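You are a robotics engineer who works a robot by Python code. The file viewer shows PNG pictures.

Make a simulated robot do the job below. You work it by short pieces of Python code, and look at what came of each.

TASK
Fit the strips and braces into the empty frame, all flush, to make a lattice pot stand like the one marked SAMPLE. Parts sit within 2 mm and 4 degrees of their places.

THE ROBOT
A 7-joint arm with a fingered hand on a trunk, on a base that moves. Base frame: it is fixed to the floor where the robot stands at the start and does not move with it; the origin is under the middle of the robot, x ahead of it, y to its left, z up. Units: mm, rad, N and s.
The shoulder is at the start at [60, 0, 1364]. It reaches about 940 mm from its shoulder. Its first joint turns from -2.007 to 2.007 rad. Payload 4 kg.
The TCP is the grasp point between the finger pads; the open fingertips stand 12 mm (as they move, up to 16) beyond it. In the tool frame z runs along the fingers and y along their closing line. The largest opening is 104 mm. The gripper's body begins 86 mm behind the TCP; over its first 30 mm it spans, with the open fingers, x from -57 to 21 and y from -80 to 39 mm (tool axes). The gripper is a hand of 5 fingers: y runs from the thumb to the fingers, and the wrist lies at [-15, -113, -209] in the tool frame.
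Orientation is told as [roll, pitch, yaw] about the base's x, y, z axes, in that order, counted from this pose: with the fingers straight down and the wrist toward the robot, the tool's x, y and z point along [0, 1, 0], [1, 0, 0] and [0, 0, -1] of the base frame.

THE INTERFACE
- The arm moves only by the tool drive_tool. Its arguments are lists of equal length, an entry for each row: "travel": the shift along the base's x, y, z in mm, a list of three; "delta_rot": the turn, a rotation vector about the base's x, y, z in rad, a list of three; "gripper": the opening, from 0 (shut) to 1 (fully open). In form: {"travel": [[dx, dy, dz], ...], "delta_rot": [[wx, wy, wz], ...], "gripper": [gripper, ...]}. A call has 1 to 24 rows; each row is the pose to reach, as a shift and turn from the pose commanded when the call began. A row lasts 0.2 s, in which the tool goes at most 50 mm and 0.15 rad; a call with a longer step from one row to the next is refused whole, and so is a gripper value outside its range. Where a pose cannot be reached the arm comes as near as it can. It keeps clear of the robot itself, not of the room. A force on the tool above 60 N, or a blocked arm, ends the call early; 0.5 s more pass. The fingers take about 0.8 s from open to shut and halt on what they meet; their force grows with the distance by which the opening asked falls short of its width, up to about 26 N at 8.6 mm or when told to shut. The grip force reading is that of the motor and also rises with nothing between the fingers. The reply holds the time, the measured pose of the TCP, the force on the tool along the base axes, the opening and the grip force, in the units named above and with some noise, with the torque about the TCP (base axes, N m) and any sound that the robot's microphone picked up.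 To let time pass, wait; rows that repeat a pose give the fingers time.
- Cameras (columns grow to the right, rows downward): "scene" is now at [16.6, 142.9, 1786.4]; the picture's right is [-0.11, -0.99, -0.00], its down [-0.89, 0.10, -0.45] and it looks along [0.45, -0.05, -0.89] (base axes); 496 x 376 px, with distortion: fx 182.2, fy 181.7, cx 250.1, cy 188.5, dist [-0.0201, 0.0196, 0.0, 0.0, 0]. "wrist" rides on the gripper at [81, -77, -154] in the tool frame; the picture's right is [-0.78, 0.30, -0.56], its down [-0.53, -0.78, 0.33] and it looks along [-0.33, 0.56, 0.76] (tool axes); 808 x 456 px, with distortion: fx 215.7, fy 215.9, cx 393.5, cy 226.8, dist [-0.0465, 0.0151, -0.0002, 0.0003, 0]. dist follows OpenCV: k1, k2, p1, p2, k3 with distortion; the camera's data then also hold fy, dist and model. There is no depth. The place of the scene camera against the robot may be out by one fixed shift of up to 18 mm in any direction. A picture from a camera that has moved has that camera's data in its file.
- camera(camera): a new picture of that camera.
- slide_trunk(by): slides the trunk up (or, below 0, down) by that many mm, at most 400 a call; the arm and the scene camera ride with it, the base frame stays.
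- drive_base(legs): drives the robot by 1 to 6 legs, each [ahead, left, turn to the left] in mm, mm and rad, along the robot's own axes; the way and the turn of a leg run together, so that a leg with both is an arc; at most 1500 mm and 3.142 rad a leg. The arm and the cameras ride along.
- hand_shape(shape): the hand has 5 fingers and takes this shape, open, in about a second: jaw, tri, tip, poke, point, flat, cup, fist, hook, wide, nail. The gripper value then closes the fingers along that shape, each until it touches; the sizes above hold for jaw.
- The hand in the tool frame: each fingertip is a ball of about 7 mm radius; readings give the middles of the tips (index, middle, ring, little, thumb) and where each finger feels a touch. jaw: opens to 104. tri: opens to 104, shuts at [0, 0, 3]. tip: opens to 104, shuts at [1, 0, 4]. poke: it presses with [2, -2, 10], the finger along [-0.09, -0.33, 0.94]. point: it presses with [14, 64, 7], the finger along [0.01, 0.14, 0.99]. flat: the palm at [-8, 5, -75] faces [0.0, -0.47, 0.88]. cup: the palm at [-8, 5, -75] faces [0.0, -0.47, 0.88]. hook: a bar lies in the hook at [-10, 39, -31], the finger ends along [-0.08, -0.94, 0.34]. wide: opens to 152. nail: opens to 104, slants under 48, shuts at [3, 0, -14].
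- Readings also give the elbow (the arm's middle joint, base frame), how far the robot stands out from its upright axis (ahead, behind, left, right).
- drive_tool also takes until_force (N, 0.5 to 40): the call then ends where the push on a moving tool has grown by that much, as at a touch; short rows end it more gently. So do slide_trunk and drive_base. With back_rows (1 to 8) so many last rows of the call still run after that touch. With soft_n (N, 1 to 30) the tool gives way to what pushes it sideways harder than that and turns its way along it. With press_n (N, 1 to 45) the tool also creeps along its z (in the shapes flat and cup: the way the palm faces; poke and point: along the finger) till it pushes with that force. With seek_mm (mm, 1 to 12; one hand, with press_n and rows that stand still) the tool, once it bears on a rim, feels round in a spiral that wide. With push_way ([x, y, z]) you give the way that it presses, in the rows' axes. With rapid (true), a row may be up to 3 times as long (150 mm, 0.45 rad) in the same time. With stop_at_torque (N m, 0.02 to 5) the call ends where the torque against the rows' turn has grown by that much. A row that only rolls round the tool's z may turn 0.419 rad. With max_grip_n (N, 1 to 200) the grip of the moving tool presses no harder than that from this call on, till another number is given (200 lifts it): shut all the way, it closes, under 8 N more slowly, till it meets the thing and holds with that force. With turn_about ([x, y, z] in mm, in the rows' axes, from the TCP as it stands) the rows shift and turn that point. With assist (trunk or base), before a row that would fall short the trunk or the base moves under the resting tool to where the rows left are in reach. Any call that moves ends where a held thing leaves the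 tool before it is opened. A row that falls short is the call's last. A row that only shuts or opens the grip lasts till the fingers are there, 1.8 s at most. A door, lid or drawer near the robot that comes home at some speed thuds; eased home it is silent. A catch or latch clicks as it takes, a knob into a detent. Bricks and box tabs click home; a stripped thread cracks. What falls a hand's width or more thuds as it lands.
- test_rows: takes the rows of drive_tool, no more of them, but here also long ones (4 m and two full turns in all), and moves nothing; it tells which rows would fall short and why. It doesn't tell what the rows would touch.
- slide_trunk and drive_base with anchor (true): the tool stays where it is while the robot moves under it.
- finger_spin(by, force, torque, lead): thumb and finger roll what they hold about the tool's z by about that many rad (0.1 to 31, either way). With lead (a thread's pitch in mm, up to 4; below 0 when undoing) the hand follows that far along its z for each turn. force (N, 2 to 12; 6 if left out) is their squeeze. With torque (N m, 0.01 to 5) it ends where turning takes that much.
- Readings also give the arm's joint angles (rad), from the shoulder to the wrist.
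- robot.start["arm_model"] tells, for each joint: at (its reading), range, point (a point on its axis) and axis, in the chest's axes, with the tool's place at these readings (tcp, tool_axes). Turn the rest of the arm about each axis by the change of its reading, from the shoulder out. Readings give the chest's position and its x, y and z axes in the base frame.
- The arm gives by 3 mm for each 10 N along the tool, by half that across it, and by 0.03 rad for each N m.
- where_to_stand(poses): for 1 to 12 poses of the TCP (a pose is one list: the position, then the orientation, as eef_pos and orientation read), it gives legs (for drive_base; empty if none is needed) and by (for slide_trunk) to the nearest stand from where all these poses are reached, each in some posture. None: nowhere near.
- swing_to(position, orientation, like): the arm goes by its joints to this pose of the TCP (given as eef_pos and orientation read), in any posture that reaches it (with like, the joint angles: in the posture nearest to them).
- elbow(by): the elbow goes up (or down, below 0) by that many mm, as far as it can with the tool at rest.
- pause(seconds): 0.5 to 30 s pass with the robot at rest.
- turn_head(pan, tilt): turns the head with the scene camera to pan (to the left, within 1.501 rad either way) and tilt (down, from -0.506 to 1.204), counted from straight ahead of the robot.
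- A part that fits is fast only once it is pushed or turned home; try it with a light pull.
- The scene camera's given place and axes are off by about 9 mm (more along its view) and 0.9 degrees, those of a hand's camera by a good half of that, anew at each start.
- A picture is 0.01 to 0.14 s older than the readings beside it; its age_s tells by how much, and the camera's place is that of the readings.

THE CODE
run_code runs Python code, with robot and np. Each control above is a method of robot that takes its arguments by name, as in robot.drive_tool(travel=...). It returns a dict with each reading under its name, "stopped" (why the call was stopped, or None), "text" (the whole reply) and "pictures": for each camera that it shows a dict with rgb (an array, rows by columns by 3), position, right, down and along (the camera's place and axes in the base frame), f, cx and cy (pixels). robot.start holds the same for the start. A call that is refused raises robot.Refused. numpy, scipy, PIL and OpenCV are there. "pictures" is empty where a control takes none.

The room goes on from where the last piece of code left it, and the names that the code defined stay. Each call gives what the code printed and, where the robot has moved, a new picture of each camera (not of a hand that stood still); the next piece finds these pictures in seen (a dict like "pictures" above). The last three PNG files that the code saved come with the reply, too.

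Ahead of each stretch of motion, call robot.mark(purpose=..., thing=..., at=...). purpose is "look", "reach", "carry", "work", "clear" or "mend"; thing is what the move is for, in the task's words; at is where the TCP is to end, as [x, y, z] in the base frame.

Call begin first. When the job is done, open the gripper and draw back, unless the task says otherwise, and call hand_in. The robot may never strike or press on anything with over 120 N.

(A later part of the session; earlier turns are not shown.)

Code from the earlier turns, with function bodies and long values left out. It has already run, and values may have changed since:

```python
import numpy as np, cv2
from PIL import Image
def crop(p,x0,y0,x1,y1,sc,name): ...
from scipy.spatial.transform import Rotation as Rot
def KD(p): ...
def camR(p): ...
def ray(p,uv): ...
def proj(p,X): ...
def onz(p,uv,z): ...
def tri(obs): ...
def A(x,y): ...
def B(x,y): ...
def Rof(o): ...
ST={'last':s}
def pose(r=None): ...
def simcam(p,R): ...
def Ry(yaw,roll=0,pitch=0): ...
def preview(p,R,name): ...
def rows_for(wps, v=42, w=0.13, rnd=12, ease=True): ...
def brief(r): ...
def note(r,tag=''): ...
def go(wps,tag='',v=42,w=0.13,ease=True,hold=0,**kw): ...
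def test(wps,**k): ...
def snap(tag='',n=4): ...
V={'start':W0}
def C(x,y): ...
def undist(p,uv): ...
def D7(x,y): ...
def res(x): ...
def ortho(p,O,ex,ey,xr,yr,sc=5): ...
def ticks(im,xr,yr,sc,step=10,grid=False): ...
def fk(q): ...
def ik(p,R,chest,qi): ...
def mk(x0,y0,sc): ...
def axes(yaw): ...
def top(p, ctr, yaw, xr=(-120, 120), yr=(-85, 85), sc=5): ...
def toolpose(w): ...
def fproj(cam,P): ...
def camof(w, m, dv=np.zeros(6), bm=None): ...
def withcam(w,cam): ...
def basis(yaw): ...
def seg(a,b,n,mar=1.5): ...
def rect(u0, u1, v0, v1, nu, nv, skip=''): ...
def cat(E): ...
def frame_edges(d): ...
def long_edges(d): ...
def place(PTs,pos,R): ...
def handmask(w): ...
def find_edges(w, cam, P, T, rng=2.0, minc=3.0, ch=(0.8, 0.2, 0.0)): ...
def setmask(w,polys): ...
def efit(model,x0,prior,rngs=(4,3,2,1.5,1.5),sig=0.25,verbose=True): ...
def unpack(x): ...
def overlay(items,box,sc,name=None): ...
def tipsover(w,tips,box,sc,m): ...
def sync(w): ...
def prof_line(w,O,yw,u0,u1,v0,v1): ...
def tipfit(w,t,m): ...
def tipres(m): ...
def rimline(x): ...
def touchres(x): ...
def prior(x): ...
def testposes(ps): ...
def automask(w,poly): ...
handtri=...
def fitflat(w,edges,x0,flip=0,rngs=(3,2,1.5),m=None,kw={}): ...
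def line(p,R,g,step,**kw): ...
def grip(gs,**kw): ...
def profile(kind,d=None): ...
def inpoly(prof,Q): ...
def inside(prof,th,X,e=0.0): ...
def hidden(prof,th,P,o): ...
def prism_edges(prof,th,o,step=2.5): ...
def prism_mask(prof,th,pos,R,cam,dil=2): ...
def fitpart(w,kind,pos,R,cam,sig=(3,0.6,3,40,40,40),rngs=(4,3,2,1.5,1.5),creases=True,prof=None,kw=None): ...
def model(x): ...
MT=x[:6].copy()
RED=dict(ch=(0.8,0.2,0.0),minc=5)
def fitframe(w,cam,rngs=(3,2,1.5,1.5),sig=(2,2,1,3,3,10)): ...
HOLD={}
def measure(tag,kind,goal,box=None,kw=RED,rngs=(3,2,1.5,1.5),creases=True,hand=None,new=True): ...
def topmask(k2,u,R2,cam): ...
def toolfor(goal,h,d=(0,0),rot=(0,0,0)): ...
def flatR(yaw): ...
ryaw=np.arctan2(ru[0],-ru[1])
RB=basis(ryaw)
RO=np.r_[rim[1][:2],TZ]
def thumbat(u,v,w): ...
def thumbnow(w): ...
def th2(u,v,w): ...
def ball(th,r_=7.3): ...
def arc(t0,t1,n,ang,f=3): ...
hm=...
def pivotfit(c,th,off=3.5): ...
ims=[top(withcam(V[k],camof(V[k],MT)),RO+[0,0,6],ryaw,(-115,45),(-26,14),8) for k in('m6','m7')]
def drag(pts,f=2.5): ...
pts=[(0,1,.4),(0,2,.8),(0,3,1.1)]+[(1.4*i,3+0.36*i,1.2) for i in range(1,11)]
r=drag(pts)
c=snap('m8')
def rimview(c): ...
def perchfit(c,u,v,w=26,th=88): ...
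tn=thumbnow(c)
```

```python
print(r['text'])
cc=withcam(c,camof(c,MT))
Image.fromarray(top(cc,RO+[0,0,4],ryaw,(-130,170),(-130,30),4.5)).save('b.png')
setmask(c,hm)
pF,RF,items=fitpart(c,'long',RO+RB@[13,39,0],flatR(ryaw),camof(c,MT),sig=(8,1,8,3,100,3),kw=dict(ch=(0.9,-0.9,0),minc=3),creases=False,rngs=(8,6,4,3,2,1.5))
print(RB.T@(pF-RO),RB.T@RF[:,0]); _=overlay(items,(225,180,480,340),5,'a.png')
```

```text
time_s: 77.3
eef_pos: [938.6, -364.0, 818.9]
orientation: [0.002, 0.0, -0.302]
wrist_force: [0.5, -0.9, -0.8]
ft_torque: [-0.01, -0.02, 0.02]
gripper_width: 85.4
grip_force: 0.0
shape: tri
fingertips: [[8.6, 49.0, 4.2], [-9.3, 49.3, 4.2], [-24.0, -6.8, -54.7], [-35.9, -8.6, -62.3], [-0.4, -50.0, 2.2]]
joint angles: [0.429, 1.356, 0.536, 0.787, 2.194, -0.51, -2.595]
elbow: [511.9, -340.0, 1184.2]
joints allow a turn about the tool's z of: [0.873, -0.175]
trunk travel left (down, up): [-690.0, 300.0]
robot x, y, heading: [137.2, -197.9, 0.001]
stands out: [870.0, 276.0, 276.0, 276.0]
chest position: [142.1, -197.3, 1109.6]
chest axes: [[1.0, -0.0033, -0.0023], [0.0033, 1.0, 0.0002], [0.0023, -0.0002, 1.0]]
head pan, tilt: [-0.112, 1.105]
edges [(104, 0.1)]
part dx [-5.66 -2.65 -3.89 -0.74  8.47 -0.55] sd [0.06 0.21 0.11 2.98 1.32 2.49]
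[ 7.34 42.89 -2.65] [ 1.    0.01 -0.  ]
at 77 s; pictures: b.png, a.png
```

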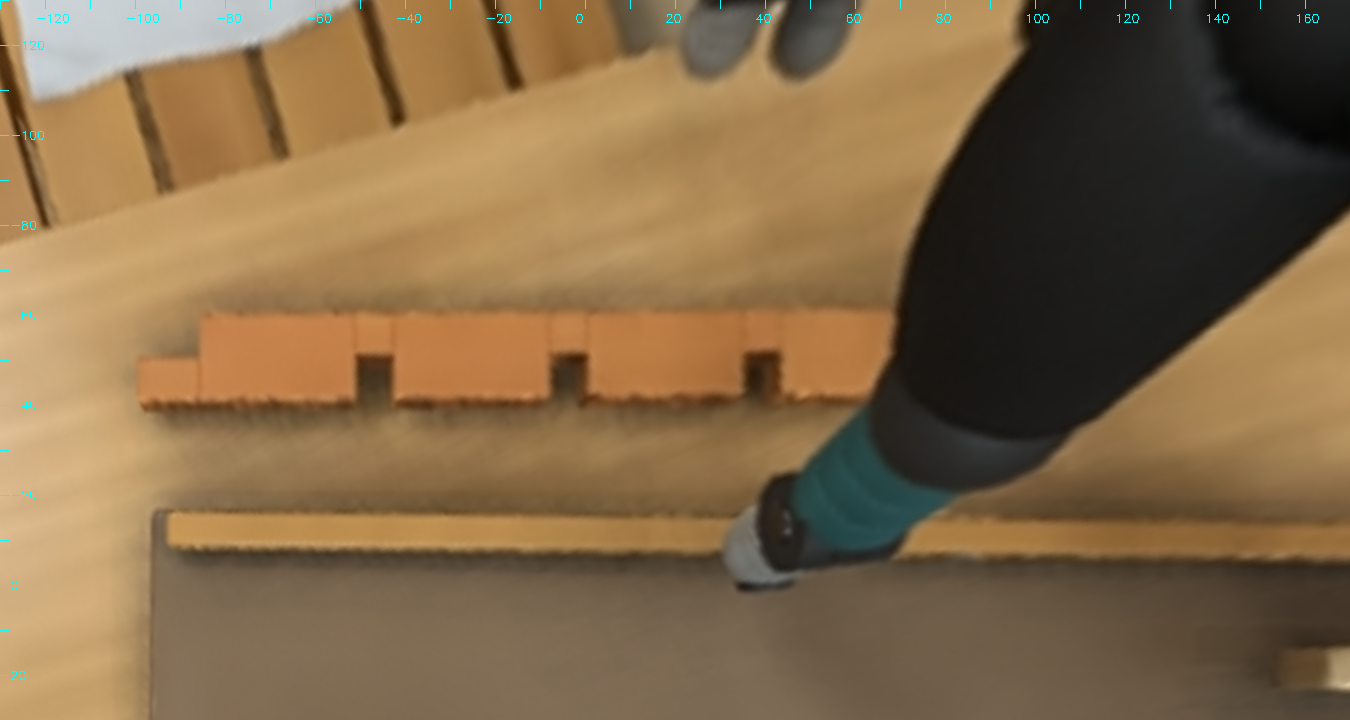

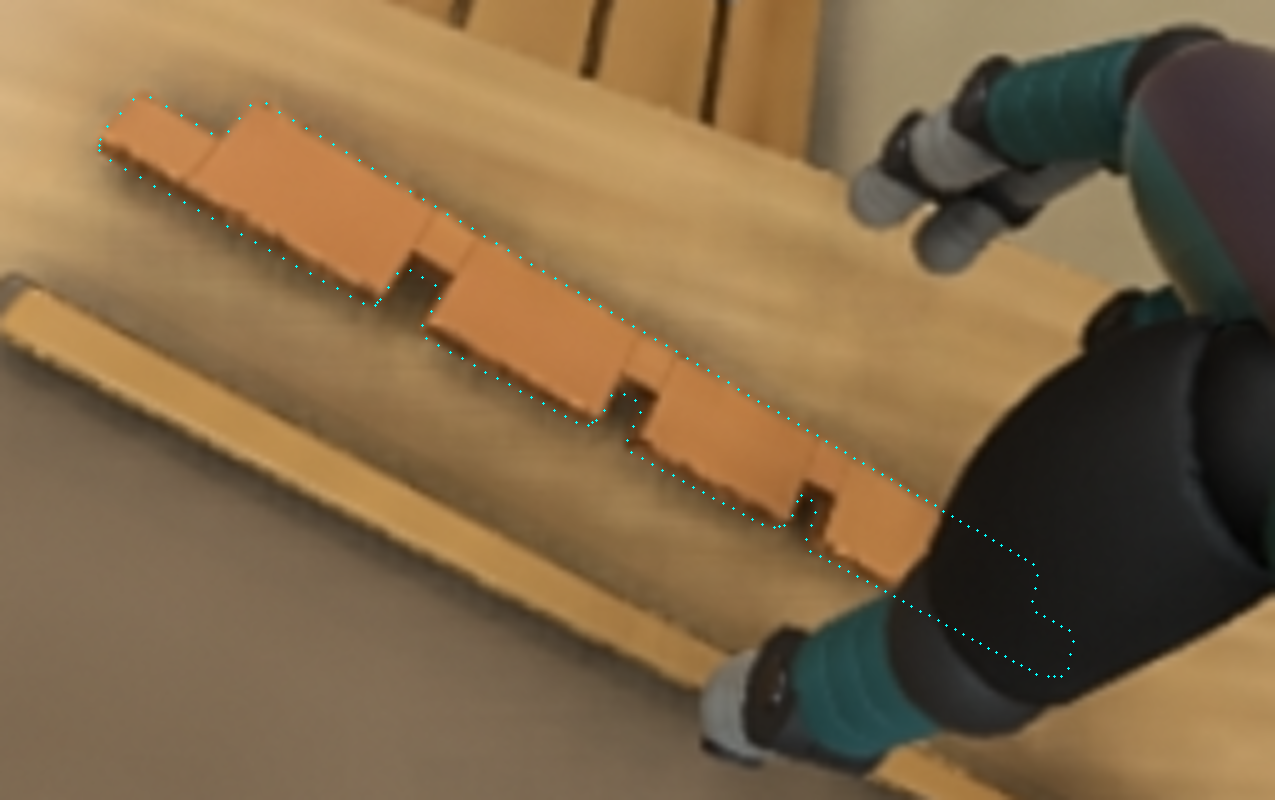

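```python
yF=ryaw+0.008
gp=RO+RB@[16.3,53.2,3.0]
robot.mark(purpose="mend",thing="fallen long strip (pinch it flat)",at=gp.tolist())
r=go([(gp+[0,0,22],Ry(yF),0.32,4)])
c=snap('n0'); sync(c); print(r['fingertips'])
setmask(c,[handtri])
pF,RF,items=fitpart(c,'long',pF,RF,camof(c,MT),sig=(3,1,3,3,30,3),kw=dict(ch=(0.9,-0.9,0),minc=3),creases=False)
print(RB.T@(pF-RO))
gp=pF+RB@[9,10.2,5.5]
r=line(gp,Ry(yF),0.32,2,first=3,until_force=2)
c=snap('n1'); sync(c); print(r.get('touch'),r['fingertips'])
setmask(c,[handtri])
pF,RF,items=fitpart(c,'long',pF,RF,camof(c,MT),sig=(3,2,3,3,30,3),kw=dict(ch=(0.9,-0.9,0),minc=3),creases=False)
a,b=toolpose(c); print('tips from the strip (u, v from its near edge, height over the table)',[(RB.T@(a+b@np.array(r['fingertips'][i])-pF)+[0,0,4]) for i in(0,1,4)])
_=overlay(items,(270,180,480,340),6,'a.png')
```

```text
t 78.8 stop None pos [941.4, -352.8, 812.4] ori [0.003, 0.002, -0.295] F [0.1, 0.6, -0.6] T [-0.01, -0.03, -0.05] w 33.6 gf 0.0
tool [ 942.66 -352.82  811.53] [   1.02    1.19 -294.89]
[[8.8, 22.5, 3.8], [-8.6, 21.7, 2.6], [-25.6, -6.8, -55.5], [-35.9, -8.6, -62.3], [-0.8, -21.8, 3.3]]
edges [(92, 0.19)]
part dx [ 0.37 -0.37 -0.08 -0.6  -3.38  0.07] sd [0.07 0.34 0.18 2.98 1.63 2.85]
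[ 7.71 42.97 -3.02]
t 81.7 stop stopped in row 11: the force on the tool changed by as much as was asked; the commanded pose now lies on the row's line, as far along as the tool got pos [940.8, -352.2, 791.6] ori [0.003, 0.003, -0.295] F [0.6, -0.1, 1.4] T [0.01, 0.03, 0.0] w 35.4 gf 0.1
tool [ 940.78 -353.01  791.86] [   1.21    1.82 -295.82]
[None, None, None, None, [4.6, -27.5, 11.5]] [[9.0, 23.8, 4.3], [-8.7, 23.8, 3.6], [-25.2, -7.0, -54.7], [-37.0, -8.2, -60.3], [-0.6, -24.3, 2.8]]
edges [(92, 0.21)]
part dx [ 0.6  -0.84  0.61 -1.56  1.83  1.02] sd [0.07 0.19 0.11 2.96 1.2  1.89]
tips from the strip (u, v from its near edge, height over the table) [array([-0.22, 33.05,  8.24]), array([17.48, 33.15,  8.92]), array([  9.66, -14.99,   9.82])]
at 82 s; pictures: scene, wrist, a.png
```

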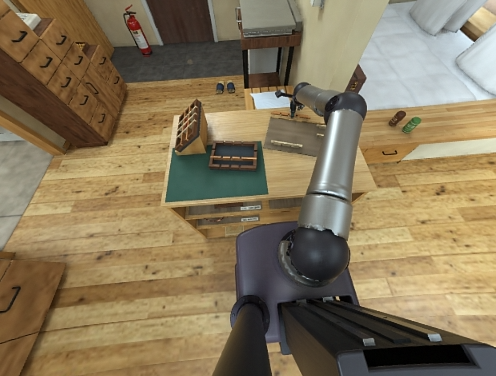

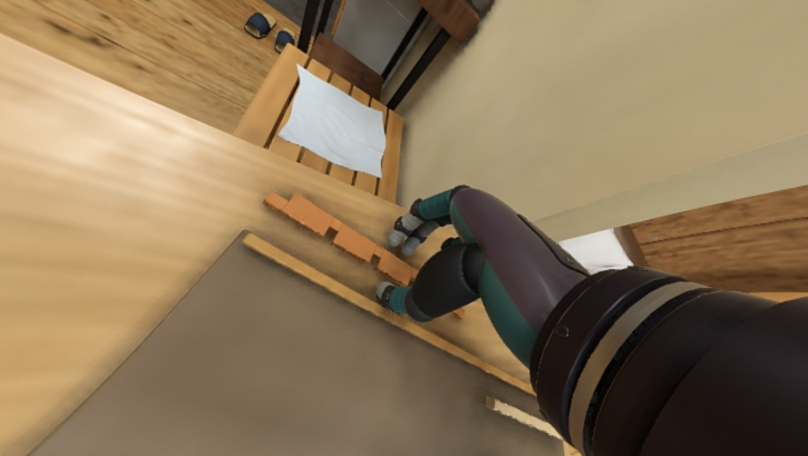

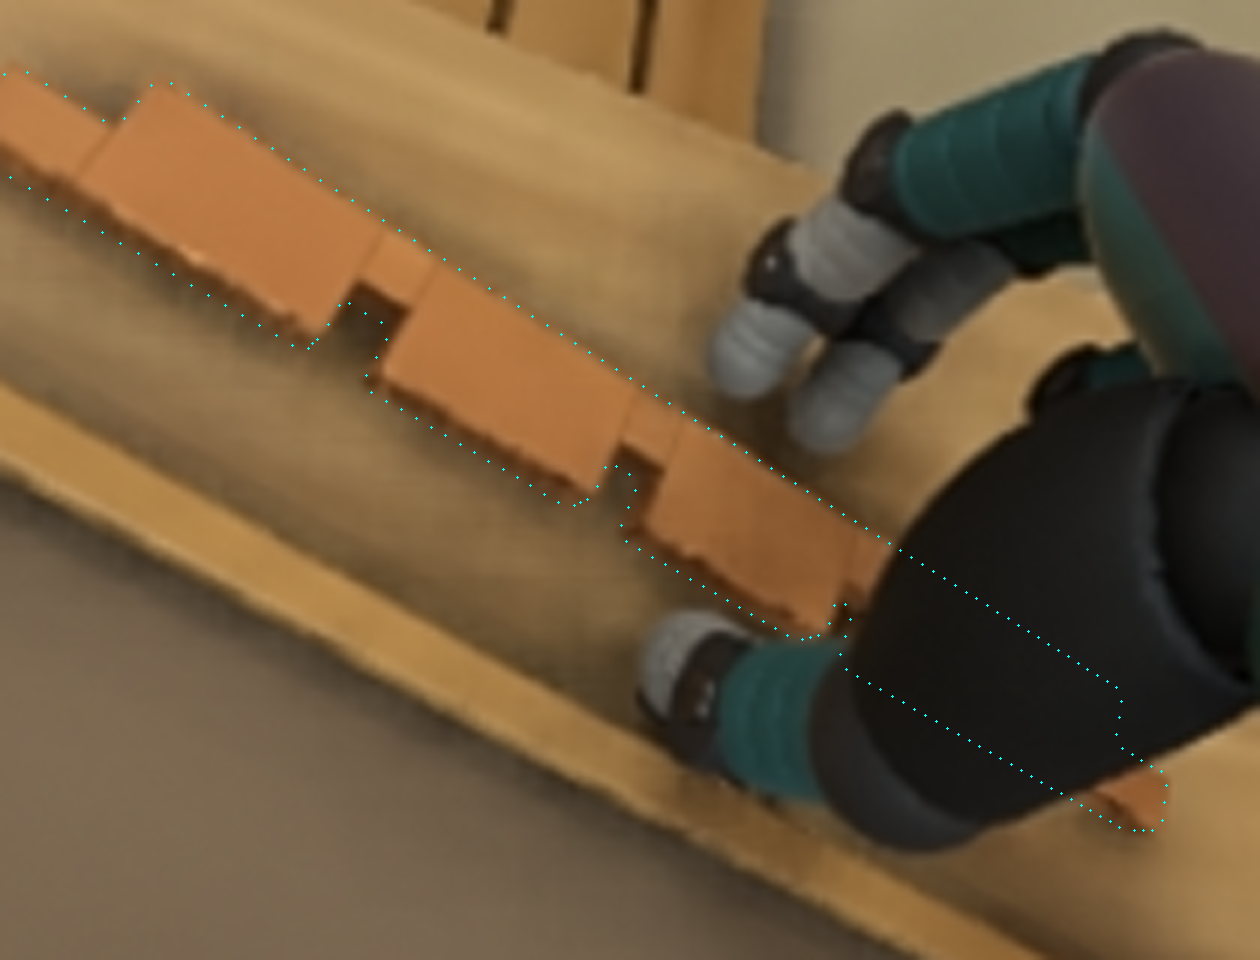

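```python
r=grip([0.26,0.21,0.17,0.1],max_grip_n=9,press_n=2); print(r.get('touch'),r['fingertips'])
c=snap('n2'); sync(c)
f2=mk(270,180,6)
crop(c,270,180,480,340,6,'a.png')
```

```text
t 84.0 stop None pos [940.8, -352.1, 791.2] ori [0.003, 0.002, -0.295] F [0.4, -0.5, 2.6] T [-0.02, 0.01, 0.02] w 21.5 gf 9.3
[[7.9, 12.1, 4.2], [-9.1, 11.7, 4.4], None, None, [0.6, -7.8, 4.2]] [[8.1, 17.8, 3.7], [-9.4, 16.5, 3.7], [-24.7, -4.8, -65.2], [-37.1, -4.8, -70.2], [0.8, -12.9, 2.5]]
tool [ 940.76 -353.23  792.13] [   1.42    0.7  -291.76]
at 84 s; pictures: scene, wrist, a.png
```

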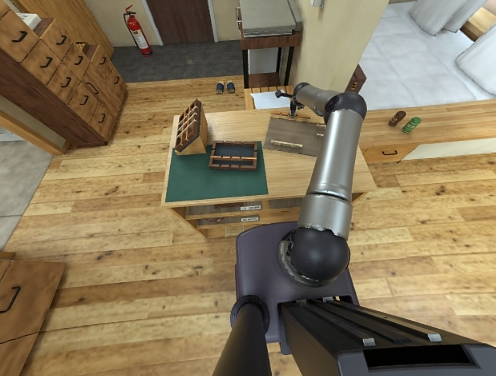

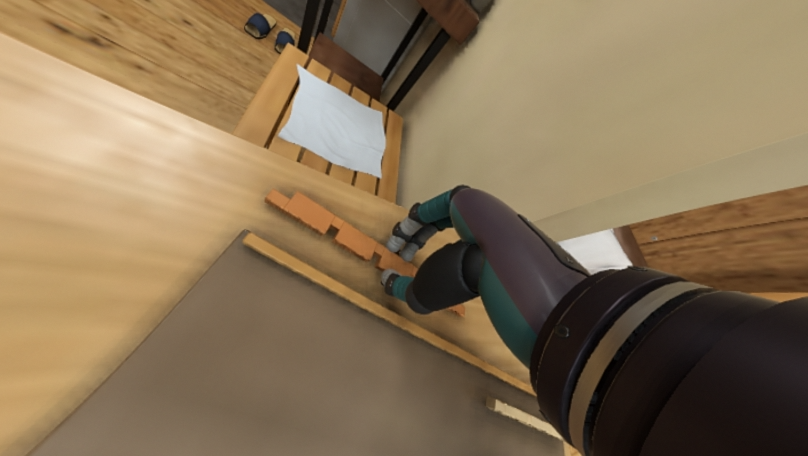

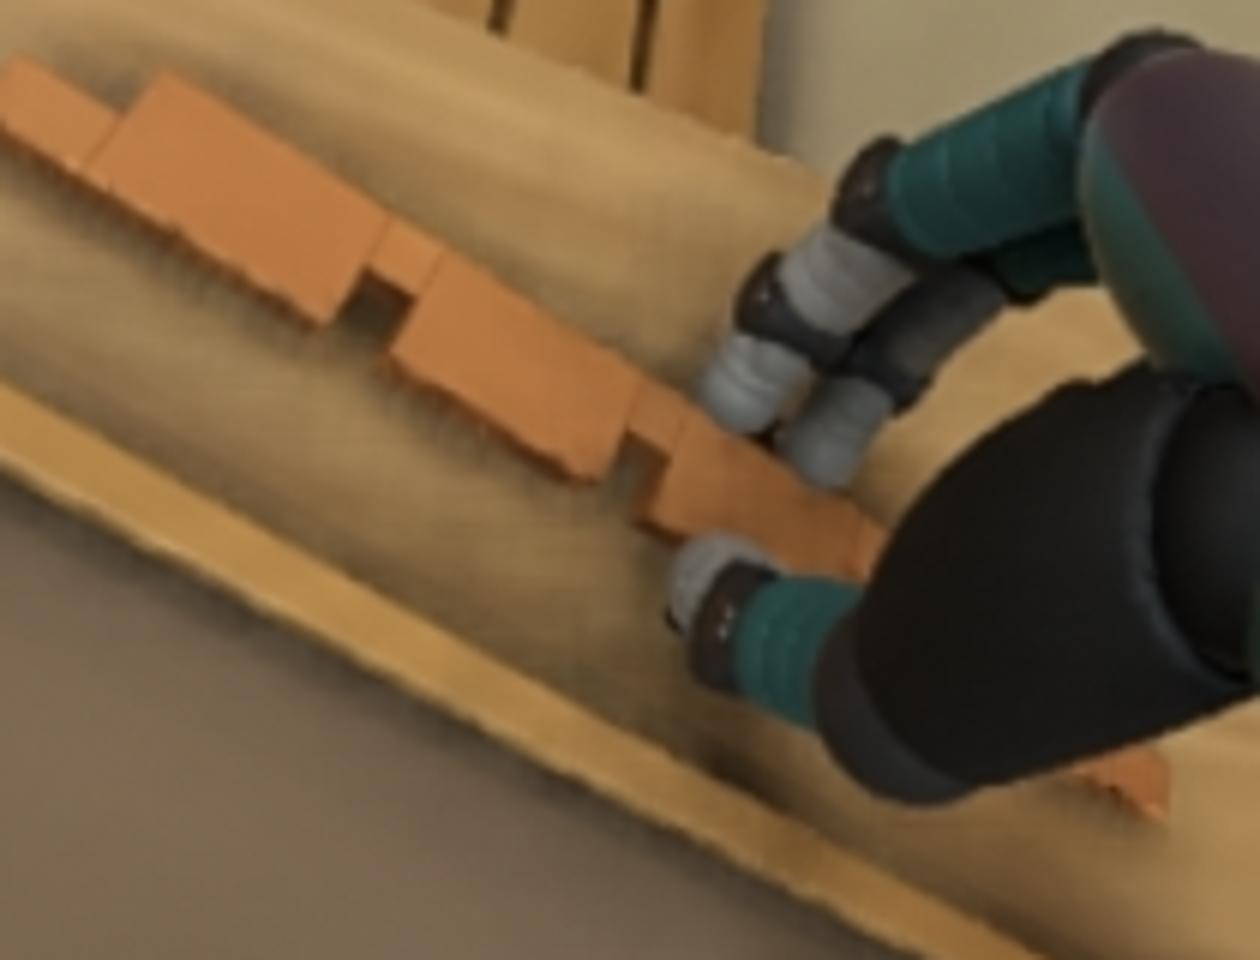

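```python
robot.mark(purpose="carry",thing="far long strip",at=[712,-32,822])
cp=ST['cp'].copy()
r=go([(cp+[0,0,8],Ry(yF),0.1,3),(cp+[-3,0,24],Ry(yF),0.1,7)]); print(r.get('touch'),r['fingertips'])
c=snap('n3'); sync(c)
flattri=[[f2(*p) for p in [(690,385),(712,335),(735,290),(770,245),(828,180),(870,132),(1095,50),(1150,20),(1260,40),(3300,600),(3300,1680),(1600,1680),(1500,1080),(1270,740),(1140,752),(980,805),(890,810),(810,740),(690,680),(662,620),(665,565),(715,527),(780,570),(860,575),(885,535),(830,497),(775,465),(700,425)]]]
setmask(c,flattri); a,b=toolpose(c); a2,b2=toolpose(V['n2'])
pl=b2.T@(pF-a2); pl[1]=-7.8; HOLD.update(p=pl,R=b2.T@RF)
pos,R,items=fitpart(c,'long',a+b@HOLD['p'],b@HOLD['R'],camof(c,MT),sig=(3,3,3,100,40,40),kw=dict(ch=(0.9,-0.9,0),minc=3),creases=False)
HOLD.update(p=b.T@(pos-a),R=b.T@R); print(HOLD['p'])
_=overlay(items,(255,180,480,340),5.5,'a.png')
```

```text
t 86.0 stop None pos [937.4, -353.2, 813.7] ori [0.003, 0.002, -0.295] F [-0.5, -0.2, 0.3] T [-0.03, -0.07, -0.01] w 13.6 gf 9.0
None [[7.9, 10.9, 2.6], [-9.6, 9.8, 2.0], [-23.9, -3.2, -66.8], [-36.4, -4.6, -71.0], [2.3, -3.3, -1.2]]
tool [ 938.16 -351.71  814.49] [   1.47    2.76 -295.83]
edges [(47, 0.22)]
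part dx [ -0.57  -3.32  -1.42  68.31 101.27   6.15] sd [ 0.31  2.24  0.82 49.79  7.81 21.1 ]
[ 9.78 -6.39 12.18]
at 86 s; pictures: scene, wrist, a.png
```

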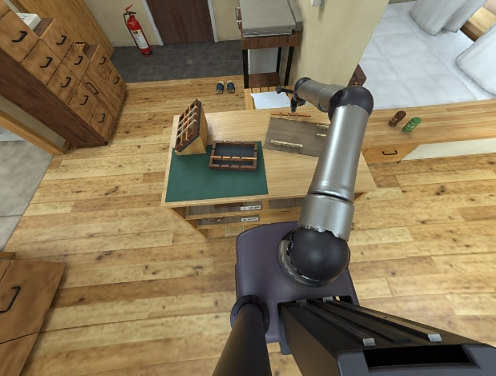

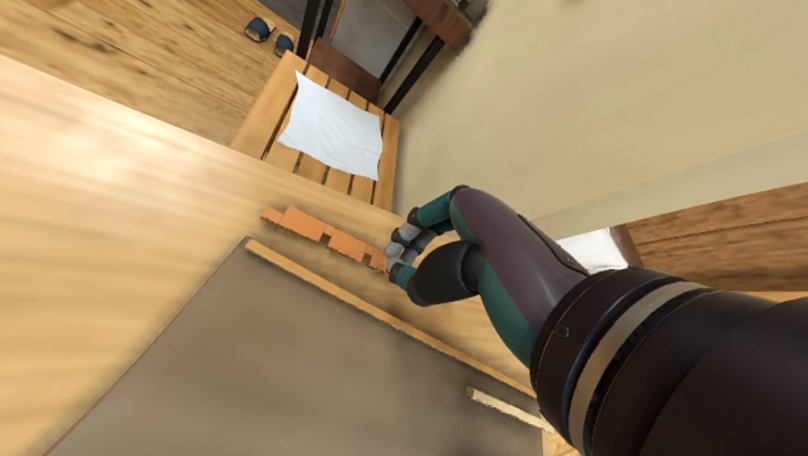

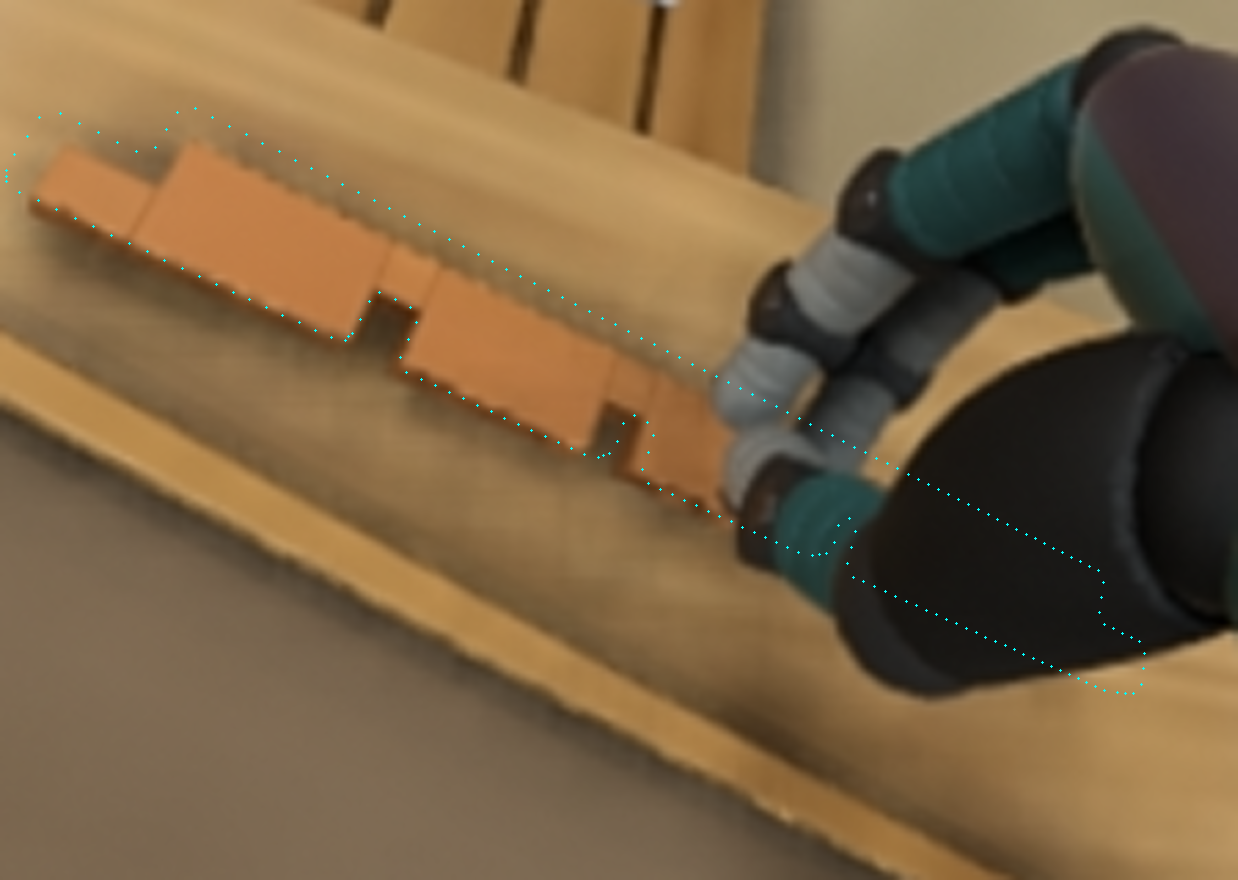

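```python
FLATK=dict(ch=(0.9,-0.9,0),minc=3)
setmask(c,[[(382,243),(398,215),(462,180),(520,200),(808,280),(808,456),(540,456),(520,360),(482,305),(425,312),(402,300),(385,280),(385,258)]])
pF,RF,items=fitpart(c,'long',pF+RB@[0,3,0],flatR(yF+0.05),camof(c,MT),sig=(5,.5,5,3,100,3),kw=FLATK,creases=False,rngs=(8,6,4,3,2,1.5))
print(RB.T@(pF-RO),RB.T@RF[:,0]); _=overlay(items,(255,180,480,340),5.5,'b.png')
robot.mark(purpose="mend",thing="fallen long strip (nail pinch)",at=(pF+RF@[3,0,-10]).tolist())
r=note(robot.hand_shape(shape='nail')); ST['g']=1.0; print(r['fingertips'])
c=snap('o0'); sync(c)
yF=np.arctan2(RF[0,0],-RF[1,0]); ctr=pF+RF@[3,0,-10]
r=go([(np.r_[ctr[:2],808]-Ry(yF)@[3,0,0],Ry(yF),0.3,3)]); print(r['fingertips'])
c=snap('o1'); sync(c)
Image.fromarray(tipsover(c,[r['fingertips'][0],r['fingertips'][4]],(330,180,490,330),7,MT)).save('a.png')
```

```text
edges [(82, 0.65)]
part dx [ 0.54  0.97 -3.14 -0.15 38.49 -2.06] sd [0.08 0.31 0.15 3.   1.78 2.87]
[ 8.67 48.53 -2.88] [ 1.   0.1 -0. ]
t 87.1 stop None pos [937.6, -353.1, 813.8] ori [0.003, 0.002, -0.295] F [-0.1, 0.5, 0.2] T [0.02, 0.04, 0.02] w 93.4 gf 0.0
[[-0.3, 53.0, 3.6], [-9.8, -5.5, -44.0], [-25.4, -6.7, -54.9], [-36.2, -8.0, -61.8], [0.0, -57.4, 1.8]]
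tool [ 938.21 -351.63  814.48] [   1.54    2.47 -295.74]
t 89.3 stop None pos [949.1, -353.9, 807.2] ori [-0.004, -0.003, -0.2] F [0.3, 0.0, 0.7] T [-0.02, 0.0, 0.04] w 33.9 gf 1.9
[[1.8, 22.4, -14.2], [-9.7, -4.5, -47.2], [-25.4, -6.7, -54.9], [-36.2, -8.0, -61.8], [1.3, -23.5, -15.4]]
tool [ 949.05 -352.69  806.81] [  -5.     -2.63 -197.91]
at 89 s; pictures: scene, wrist, b.png, a.png
```

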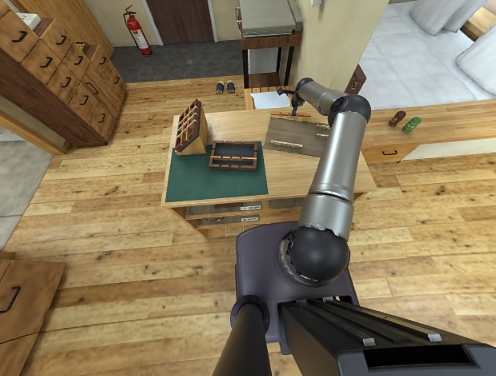

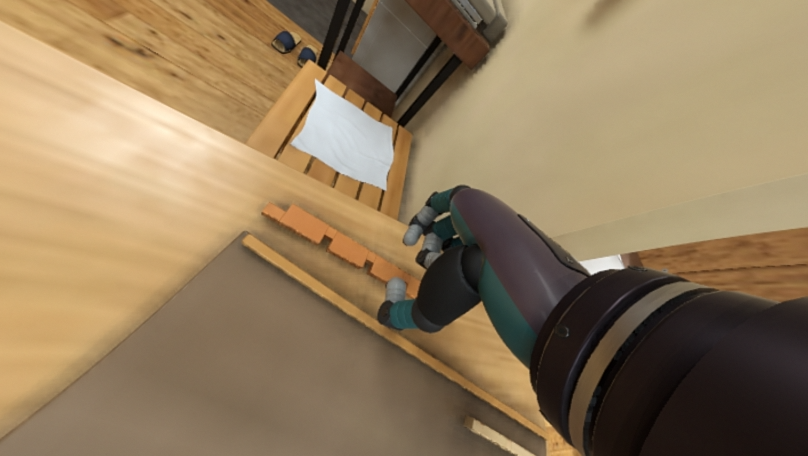

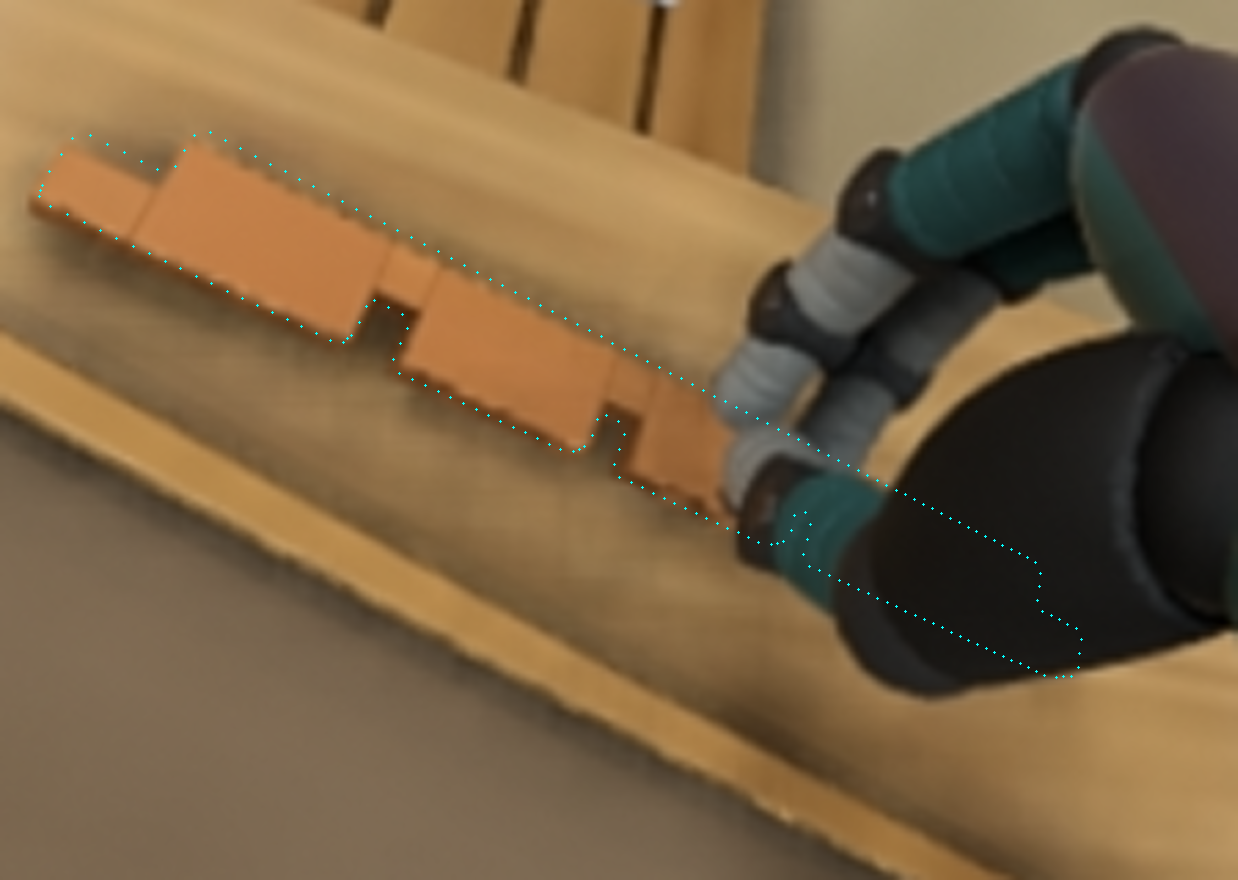

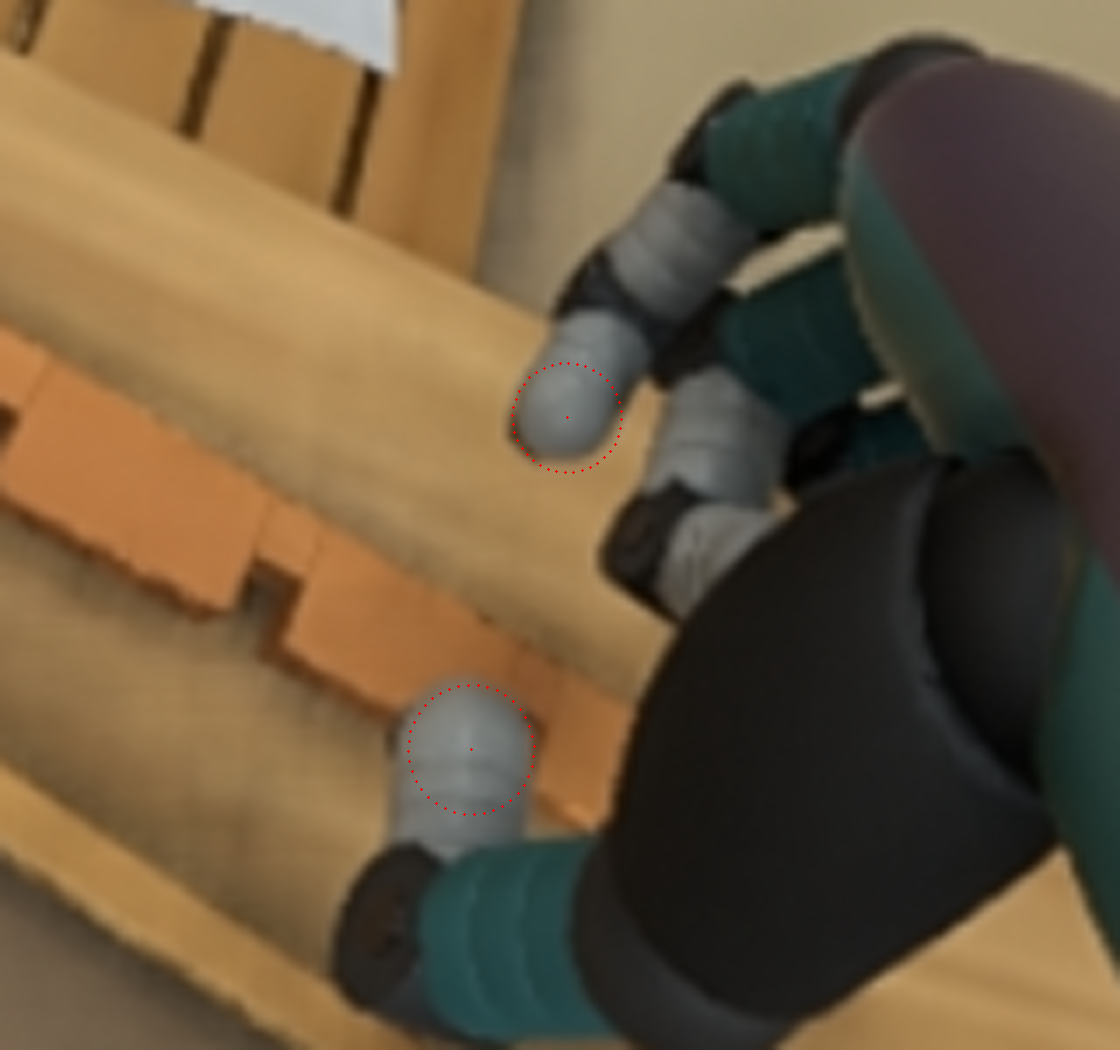

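```python
o_=mk(330,180,7)
nailopen=[[o_(*p) for p in [(500,430),(515,360),(555,290),(680,130),(740,75),(860,55),(930,25),(1100,70),(3350,700),(3350,1950),(1500,1950),(1300,1250),(1050,860),(760,1060),(440,1050),(325,970),(340,870),(385,830),(385,720),(440,670),(520,690),(545,780),(610,830),(640,690),(670,630),(595,570),(640,490),(570,470)]]]
setmask(c,nailopen); cc=withcam(c,camof(c,MT))
pF,RF,items=fitpart(c,'long',RO+RB@[9,45.8,-3],flatR(ryaw+0.1),camof(c,MT),sig=(5,.5,5,3,100,3),kw=FLATK,creases=False,rngs=(3,2,1.5,1.5))
print(RB.T@(pF-RO),RB.T@RF[:,0]); _=overlay(items,(250,180,480,340),5.5,'a.png')
a,b=toolpose(c); print([(RF.T@(a+b@np.array(r['fingertips'][i])-pF)) for i in(0,4)])
```

```text
edges [(93, 0.1)]
part dx [-0.41 -0.03 -2.1  -0.31 14.07  0.64] sd [0.07 0.29 0.15 2.97 1.6  2.81]
[ 8.38 47.85 -3.03] [0.99 0.11 0.  ]
[array([  5.77,  36.95, -33.22]), array([ 5.78, 38.02, 12.69])]
at 89 s; pictures: a.png
```

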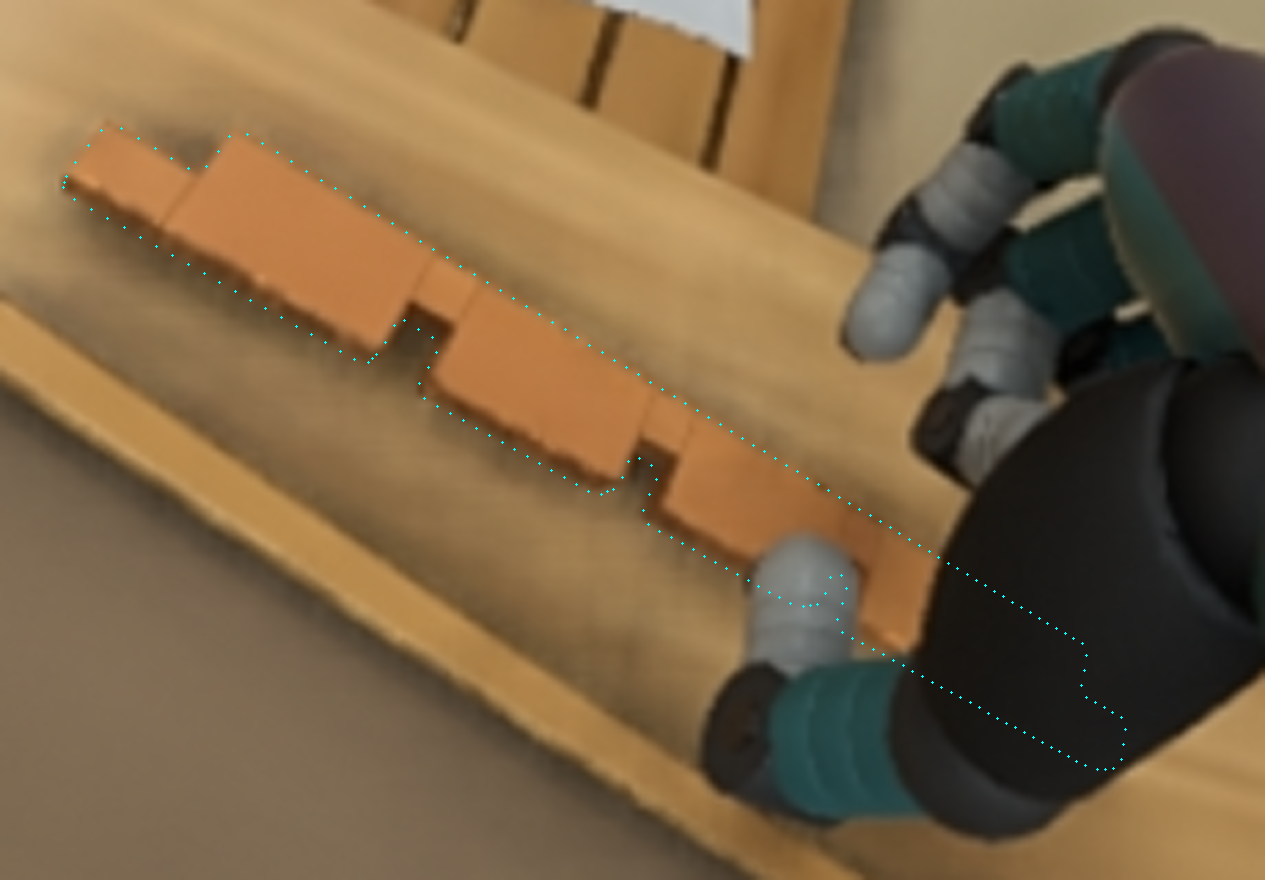

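```python
yF=np.arctan2(RF[0,0],-RF[1,0])
gp=pF+RF@[2.5,0,-10]+[0,0,1.0]-Ry(yF)@[1.5,-0.5,-14.8]; print(gp)
r=line(gp,Ry(yF),0.3,3,first=4,until_force=2.5)
c=snap('o2'); sync(c); print(r.get('touch'),r['fingertips'],r['joint angles'])
setmask(c,nailopen)
pF,RF,items=fitpart(c,'long',pF,RF,camof(c,MT),sig=(3,2,3,3,30,3),kw=FLATK,creases=False,rngs=(3,2,1.5,1.5))
_=overlay(items,(250,160,500,340),5,'a.png')
a,b=toolpose(c); print([(RF.T@(a+b@np.array(r['fingertips'][i])-pF)) for i in(0,4)])
```

```text
[ 949.34 -349.31  770.32]
t 92.2 stop stopped in row 12: the force on the tool changed by as much as was asked; the commanded pose now lies on the row's line, as far along as the tool got pos [949.5, -350.4, 782.1] ori [0.001, 0.0, -0.189] F [0.8, -1.1, 0.6] T [-0.02, 0.05, 0.02] w 32.2 gf 0.0
tool [ 951.39 -349.97  781.74] [   2.15    1.09 -190.65]
[None, None, None, None, [-0.2, -46.4, -12.0]] [[1.8, 22.4, -14.2], [-9.7, -4.5, -47.2], [-25.4, -6.7, -54.9], [-37.4, -8.1, -60.9], [1.8, -23.8, -15.8]] [0.429, 1.487, 0.665, 0.663, 2.173, -0.513, -2.791]
edges [(117, 0.21)]
part dx [ 1.03 -1.24 -1.68 -1.43 -0.45  3.58] sd [0.07 0.17 0.09 2.94 1.09 1.74]
[array([  1.58,  13.09, -33.36]), array([ 1.46, 14.67, 12.84])]
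at 92 s; pictures: scene, wrist, a.png
```

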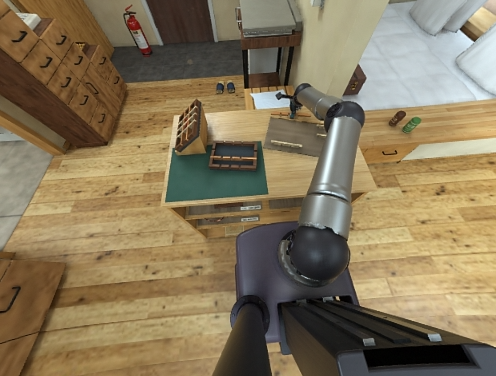

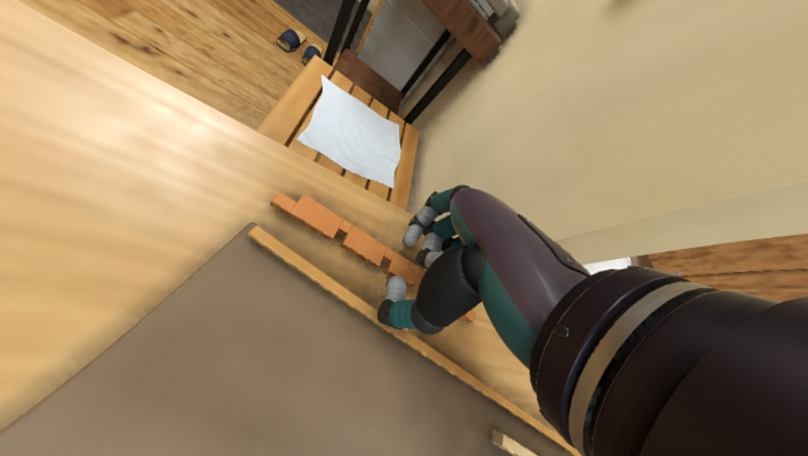

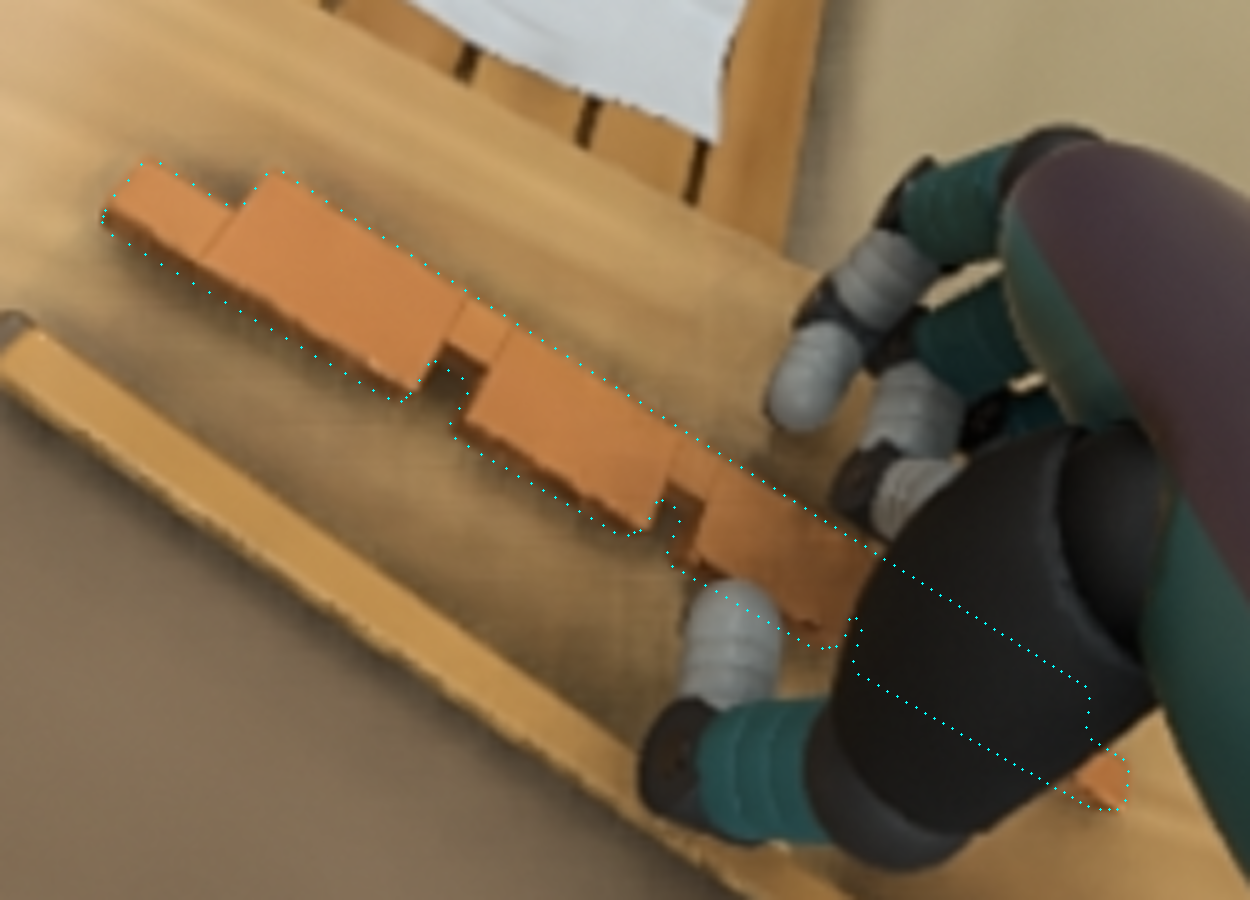

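```python
a,b=ST['cp'].copy(),ST['cR'].copy(); KN=np.array([0,-46,-21.]); kn0=a+b@KN; UB=basis(yF)
def kp(dv,dw,tilt):
    R=Rot.from_rotvec(-tilt*UB[:,0]).as_matrix()@b; return kn0+UB@[0,dv,dw]-R@KN,R
path=[kp(0,0.3,.025),kp(0,0.5,.05),kp(0.5,0.5,.075),kp(1.5,0.5,.09),kp(3,0.3,.09),kp(4.5,0,.09),kp(6,-0.4,.09),kp(7.5,-1,.09),kp(9,-1.8,.08),kp(10.5,-2.8,.065),kp(12,-4,.05),kp(13.5,-5.3,.035),kp(15,-6.5,.02),kp(15,-7.5,0)]
t=testposes(path)
def runposes(path,g,**kw):
    r=robot.drive_tool(travel=[(p-ST['cp']).tolist() for p,R in path],delta_rot=[Rot.from_matrix(R@ST['cR'].T).as_rotvec().tolist() for p,R in path],gripper=g if isinstance(g,list) else [g]*len(path),**kw)
    if r['stopped']: ST['cp'],ST['cR']=pose(r)
    else: ST['cp'],ST['cR']=path[-1]
    ST['g']=g[-1] if isinstance(g,list) else g; return note(r)
if 'every row' in t['text']:
    r=runposes(path,0.3,until_force=3.5)
    c=snap('o3'); sync(c); print(r.get('touch'),r['fingertips'],r['joint angles'])
    setmask(c,nailopen); a2,b2=toolpose(c); sh=max(0,(a2-a)@UB[:,1]-6)
    pF,RF,items=fitpart(c,'long',pF+UB[:,1]*sh,RF,camof(c,MT),sig=(3,2,5,30,60,3),kw=FLATK,creases=False,rngs=(5,3,2,1.5,1.5))
    _=overlay(items,(250,160,500,340),5,'a.png')
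    print([(RF.T@(a2+b2@np.array(r['fingertips'][i])-pF)) for i in(0,4)])
```

```text
every row is in reach
fingertips at the last pose, as now bent (base frame): [[986.0, -355.0, 789.0], [957.0, -361.0, 822.0], [951.0, -376.0, 830.0], [948.0, -387.0, 836.0], [940.0, -346.0, 791.0]]
t 95.4 stop None pos [962.7, -351.5, 774.1] ori [0.003, 0.002, -0.189] F [0.4, -0.1, -0.4] T [-0.01, -0.03, 0.01] w 31.4 gf 0.1
tool [ 962.72 -352.64  774.03] [   3.85    3.33 -190.44]
None [[1.8, 22.4, -14.2], [-9.7, -4.5, -47.2], [-25.4, -6.7, -54.9], [-37.4, -8.1, -60.9], [2.1, -24.2, -15.2]] [0.398, 1.562, 0.723, 0.52, 2.192, -0.562, -2.883]
edges [(117, 0.2)]
part dx [   0.06    1.17   -2.25 -101.34   16.84   -2.46] sd [ 0.05  0.18  0.08 11.43  0.97  1.48]
[array([  2.62,   7.92, -36.51]), array([1.42, 4.28, 9.95])]
at 95 s; pictures: scene, wrist, a.png
```

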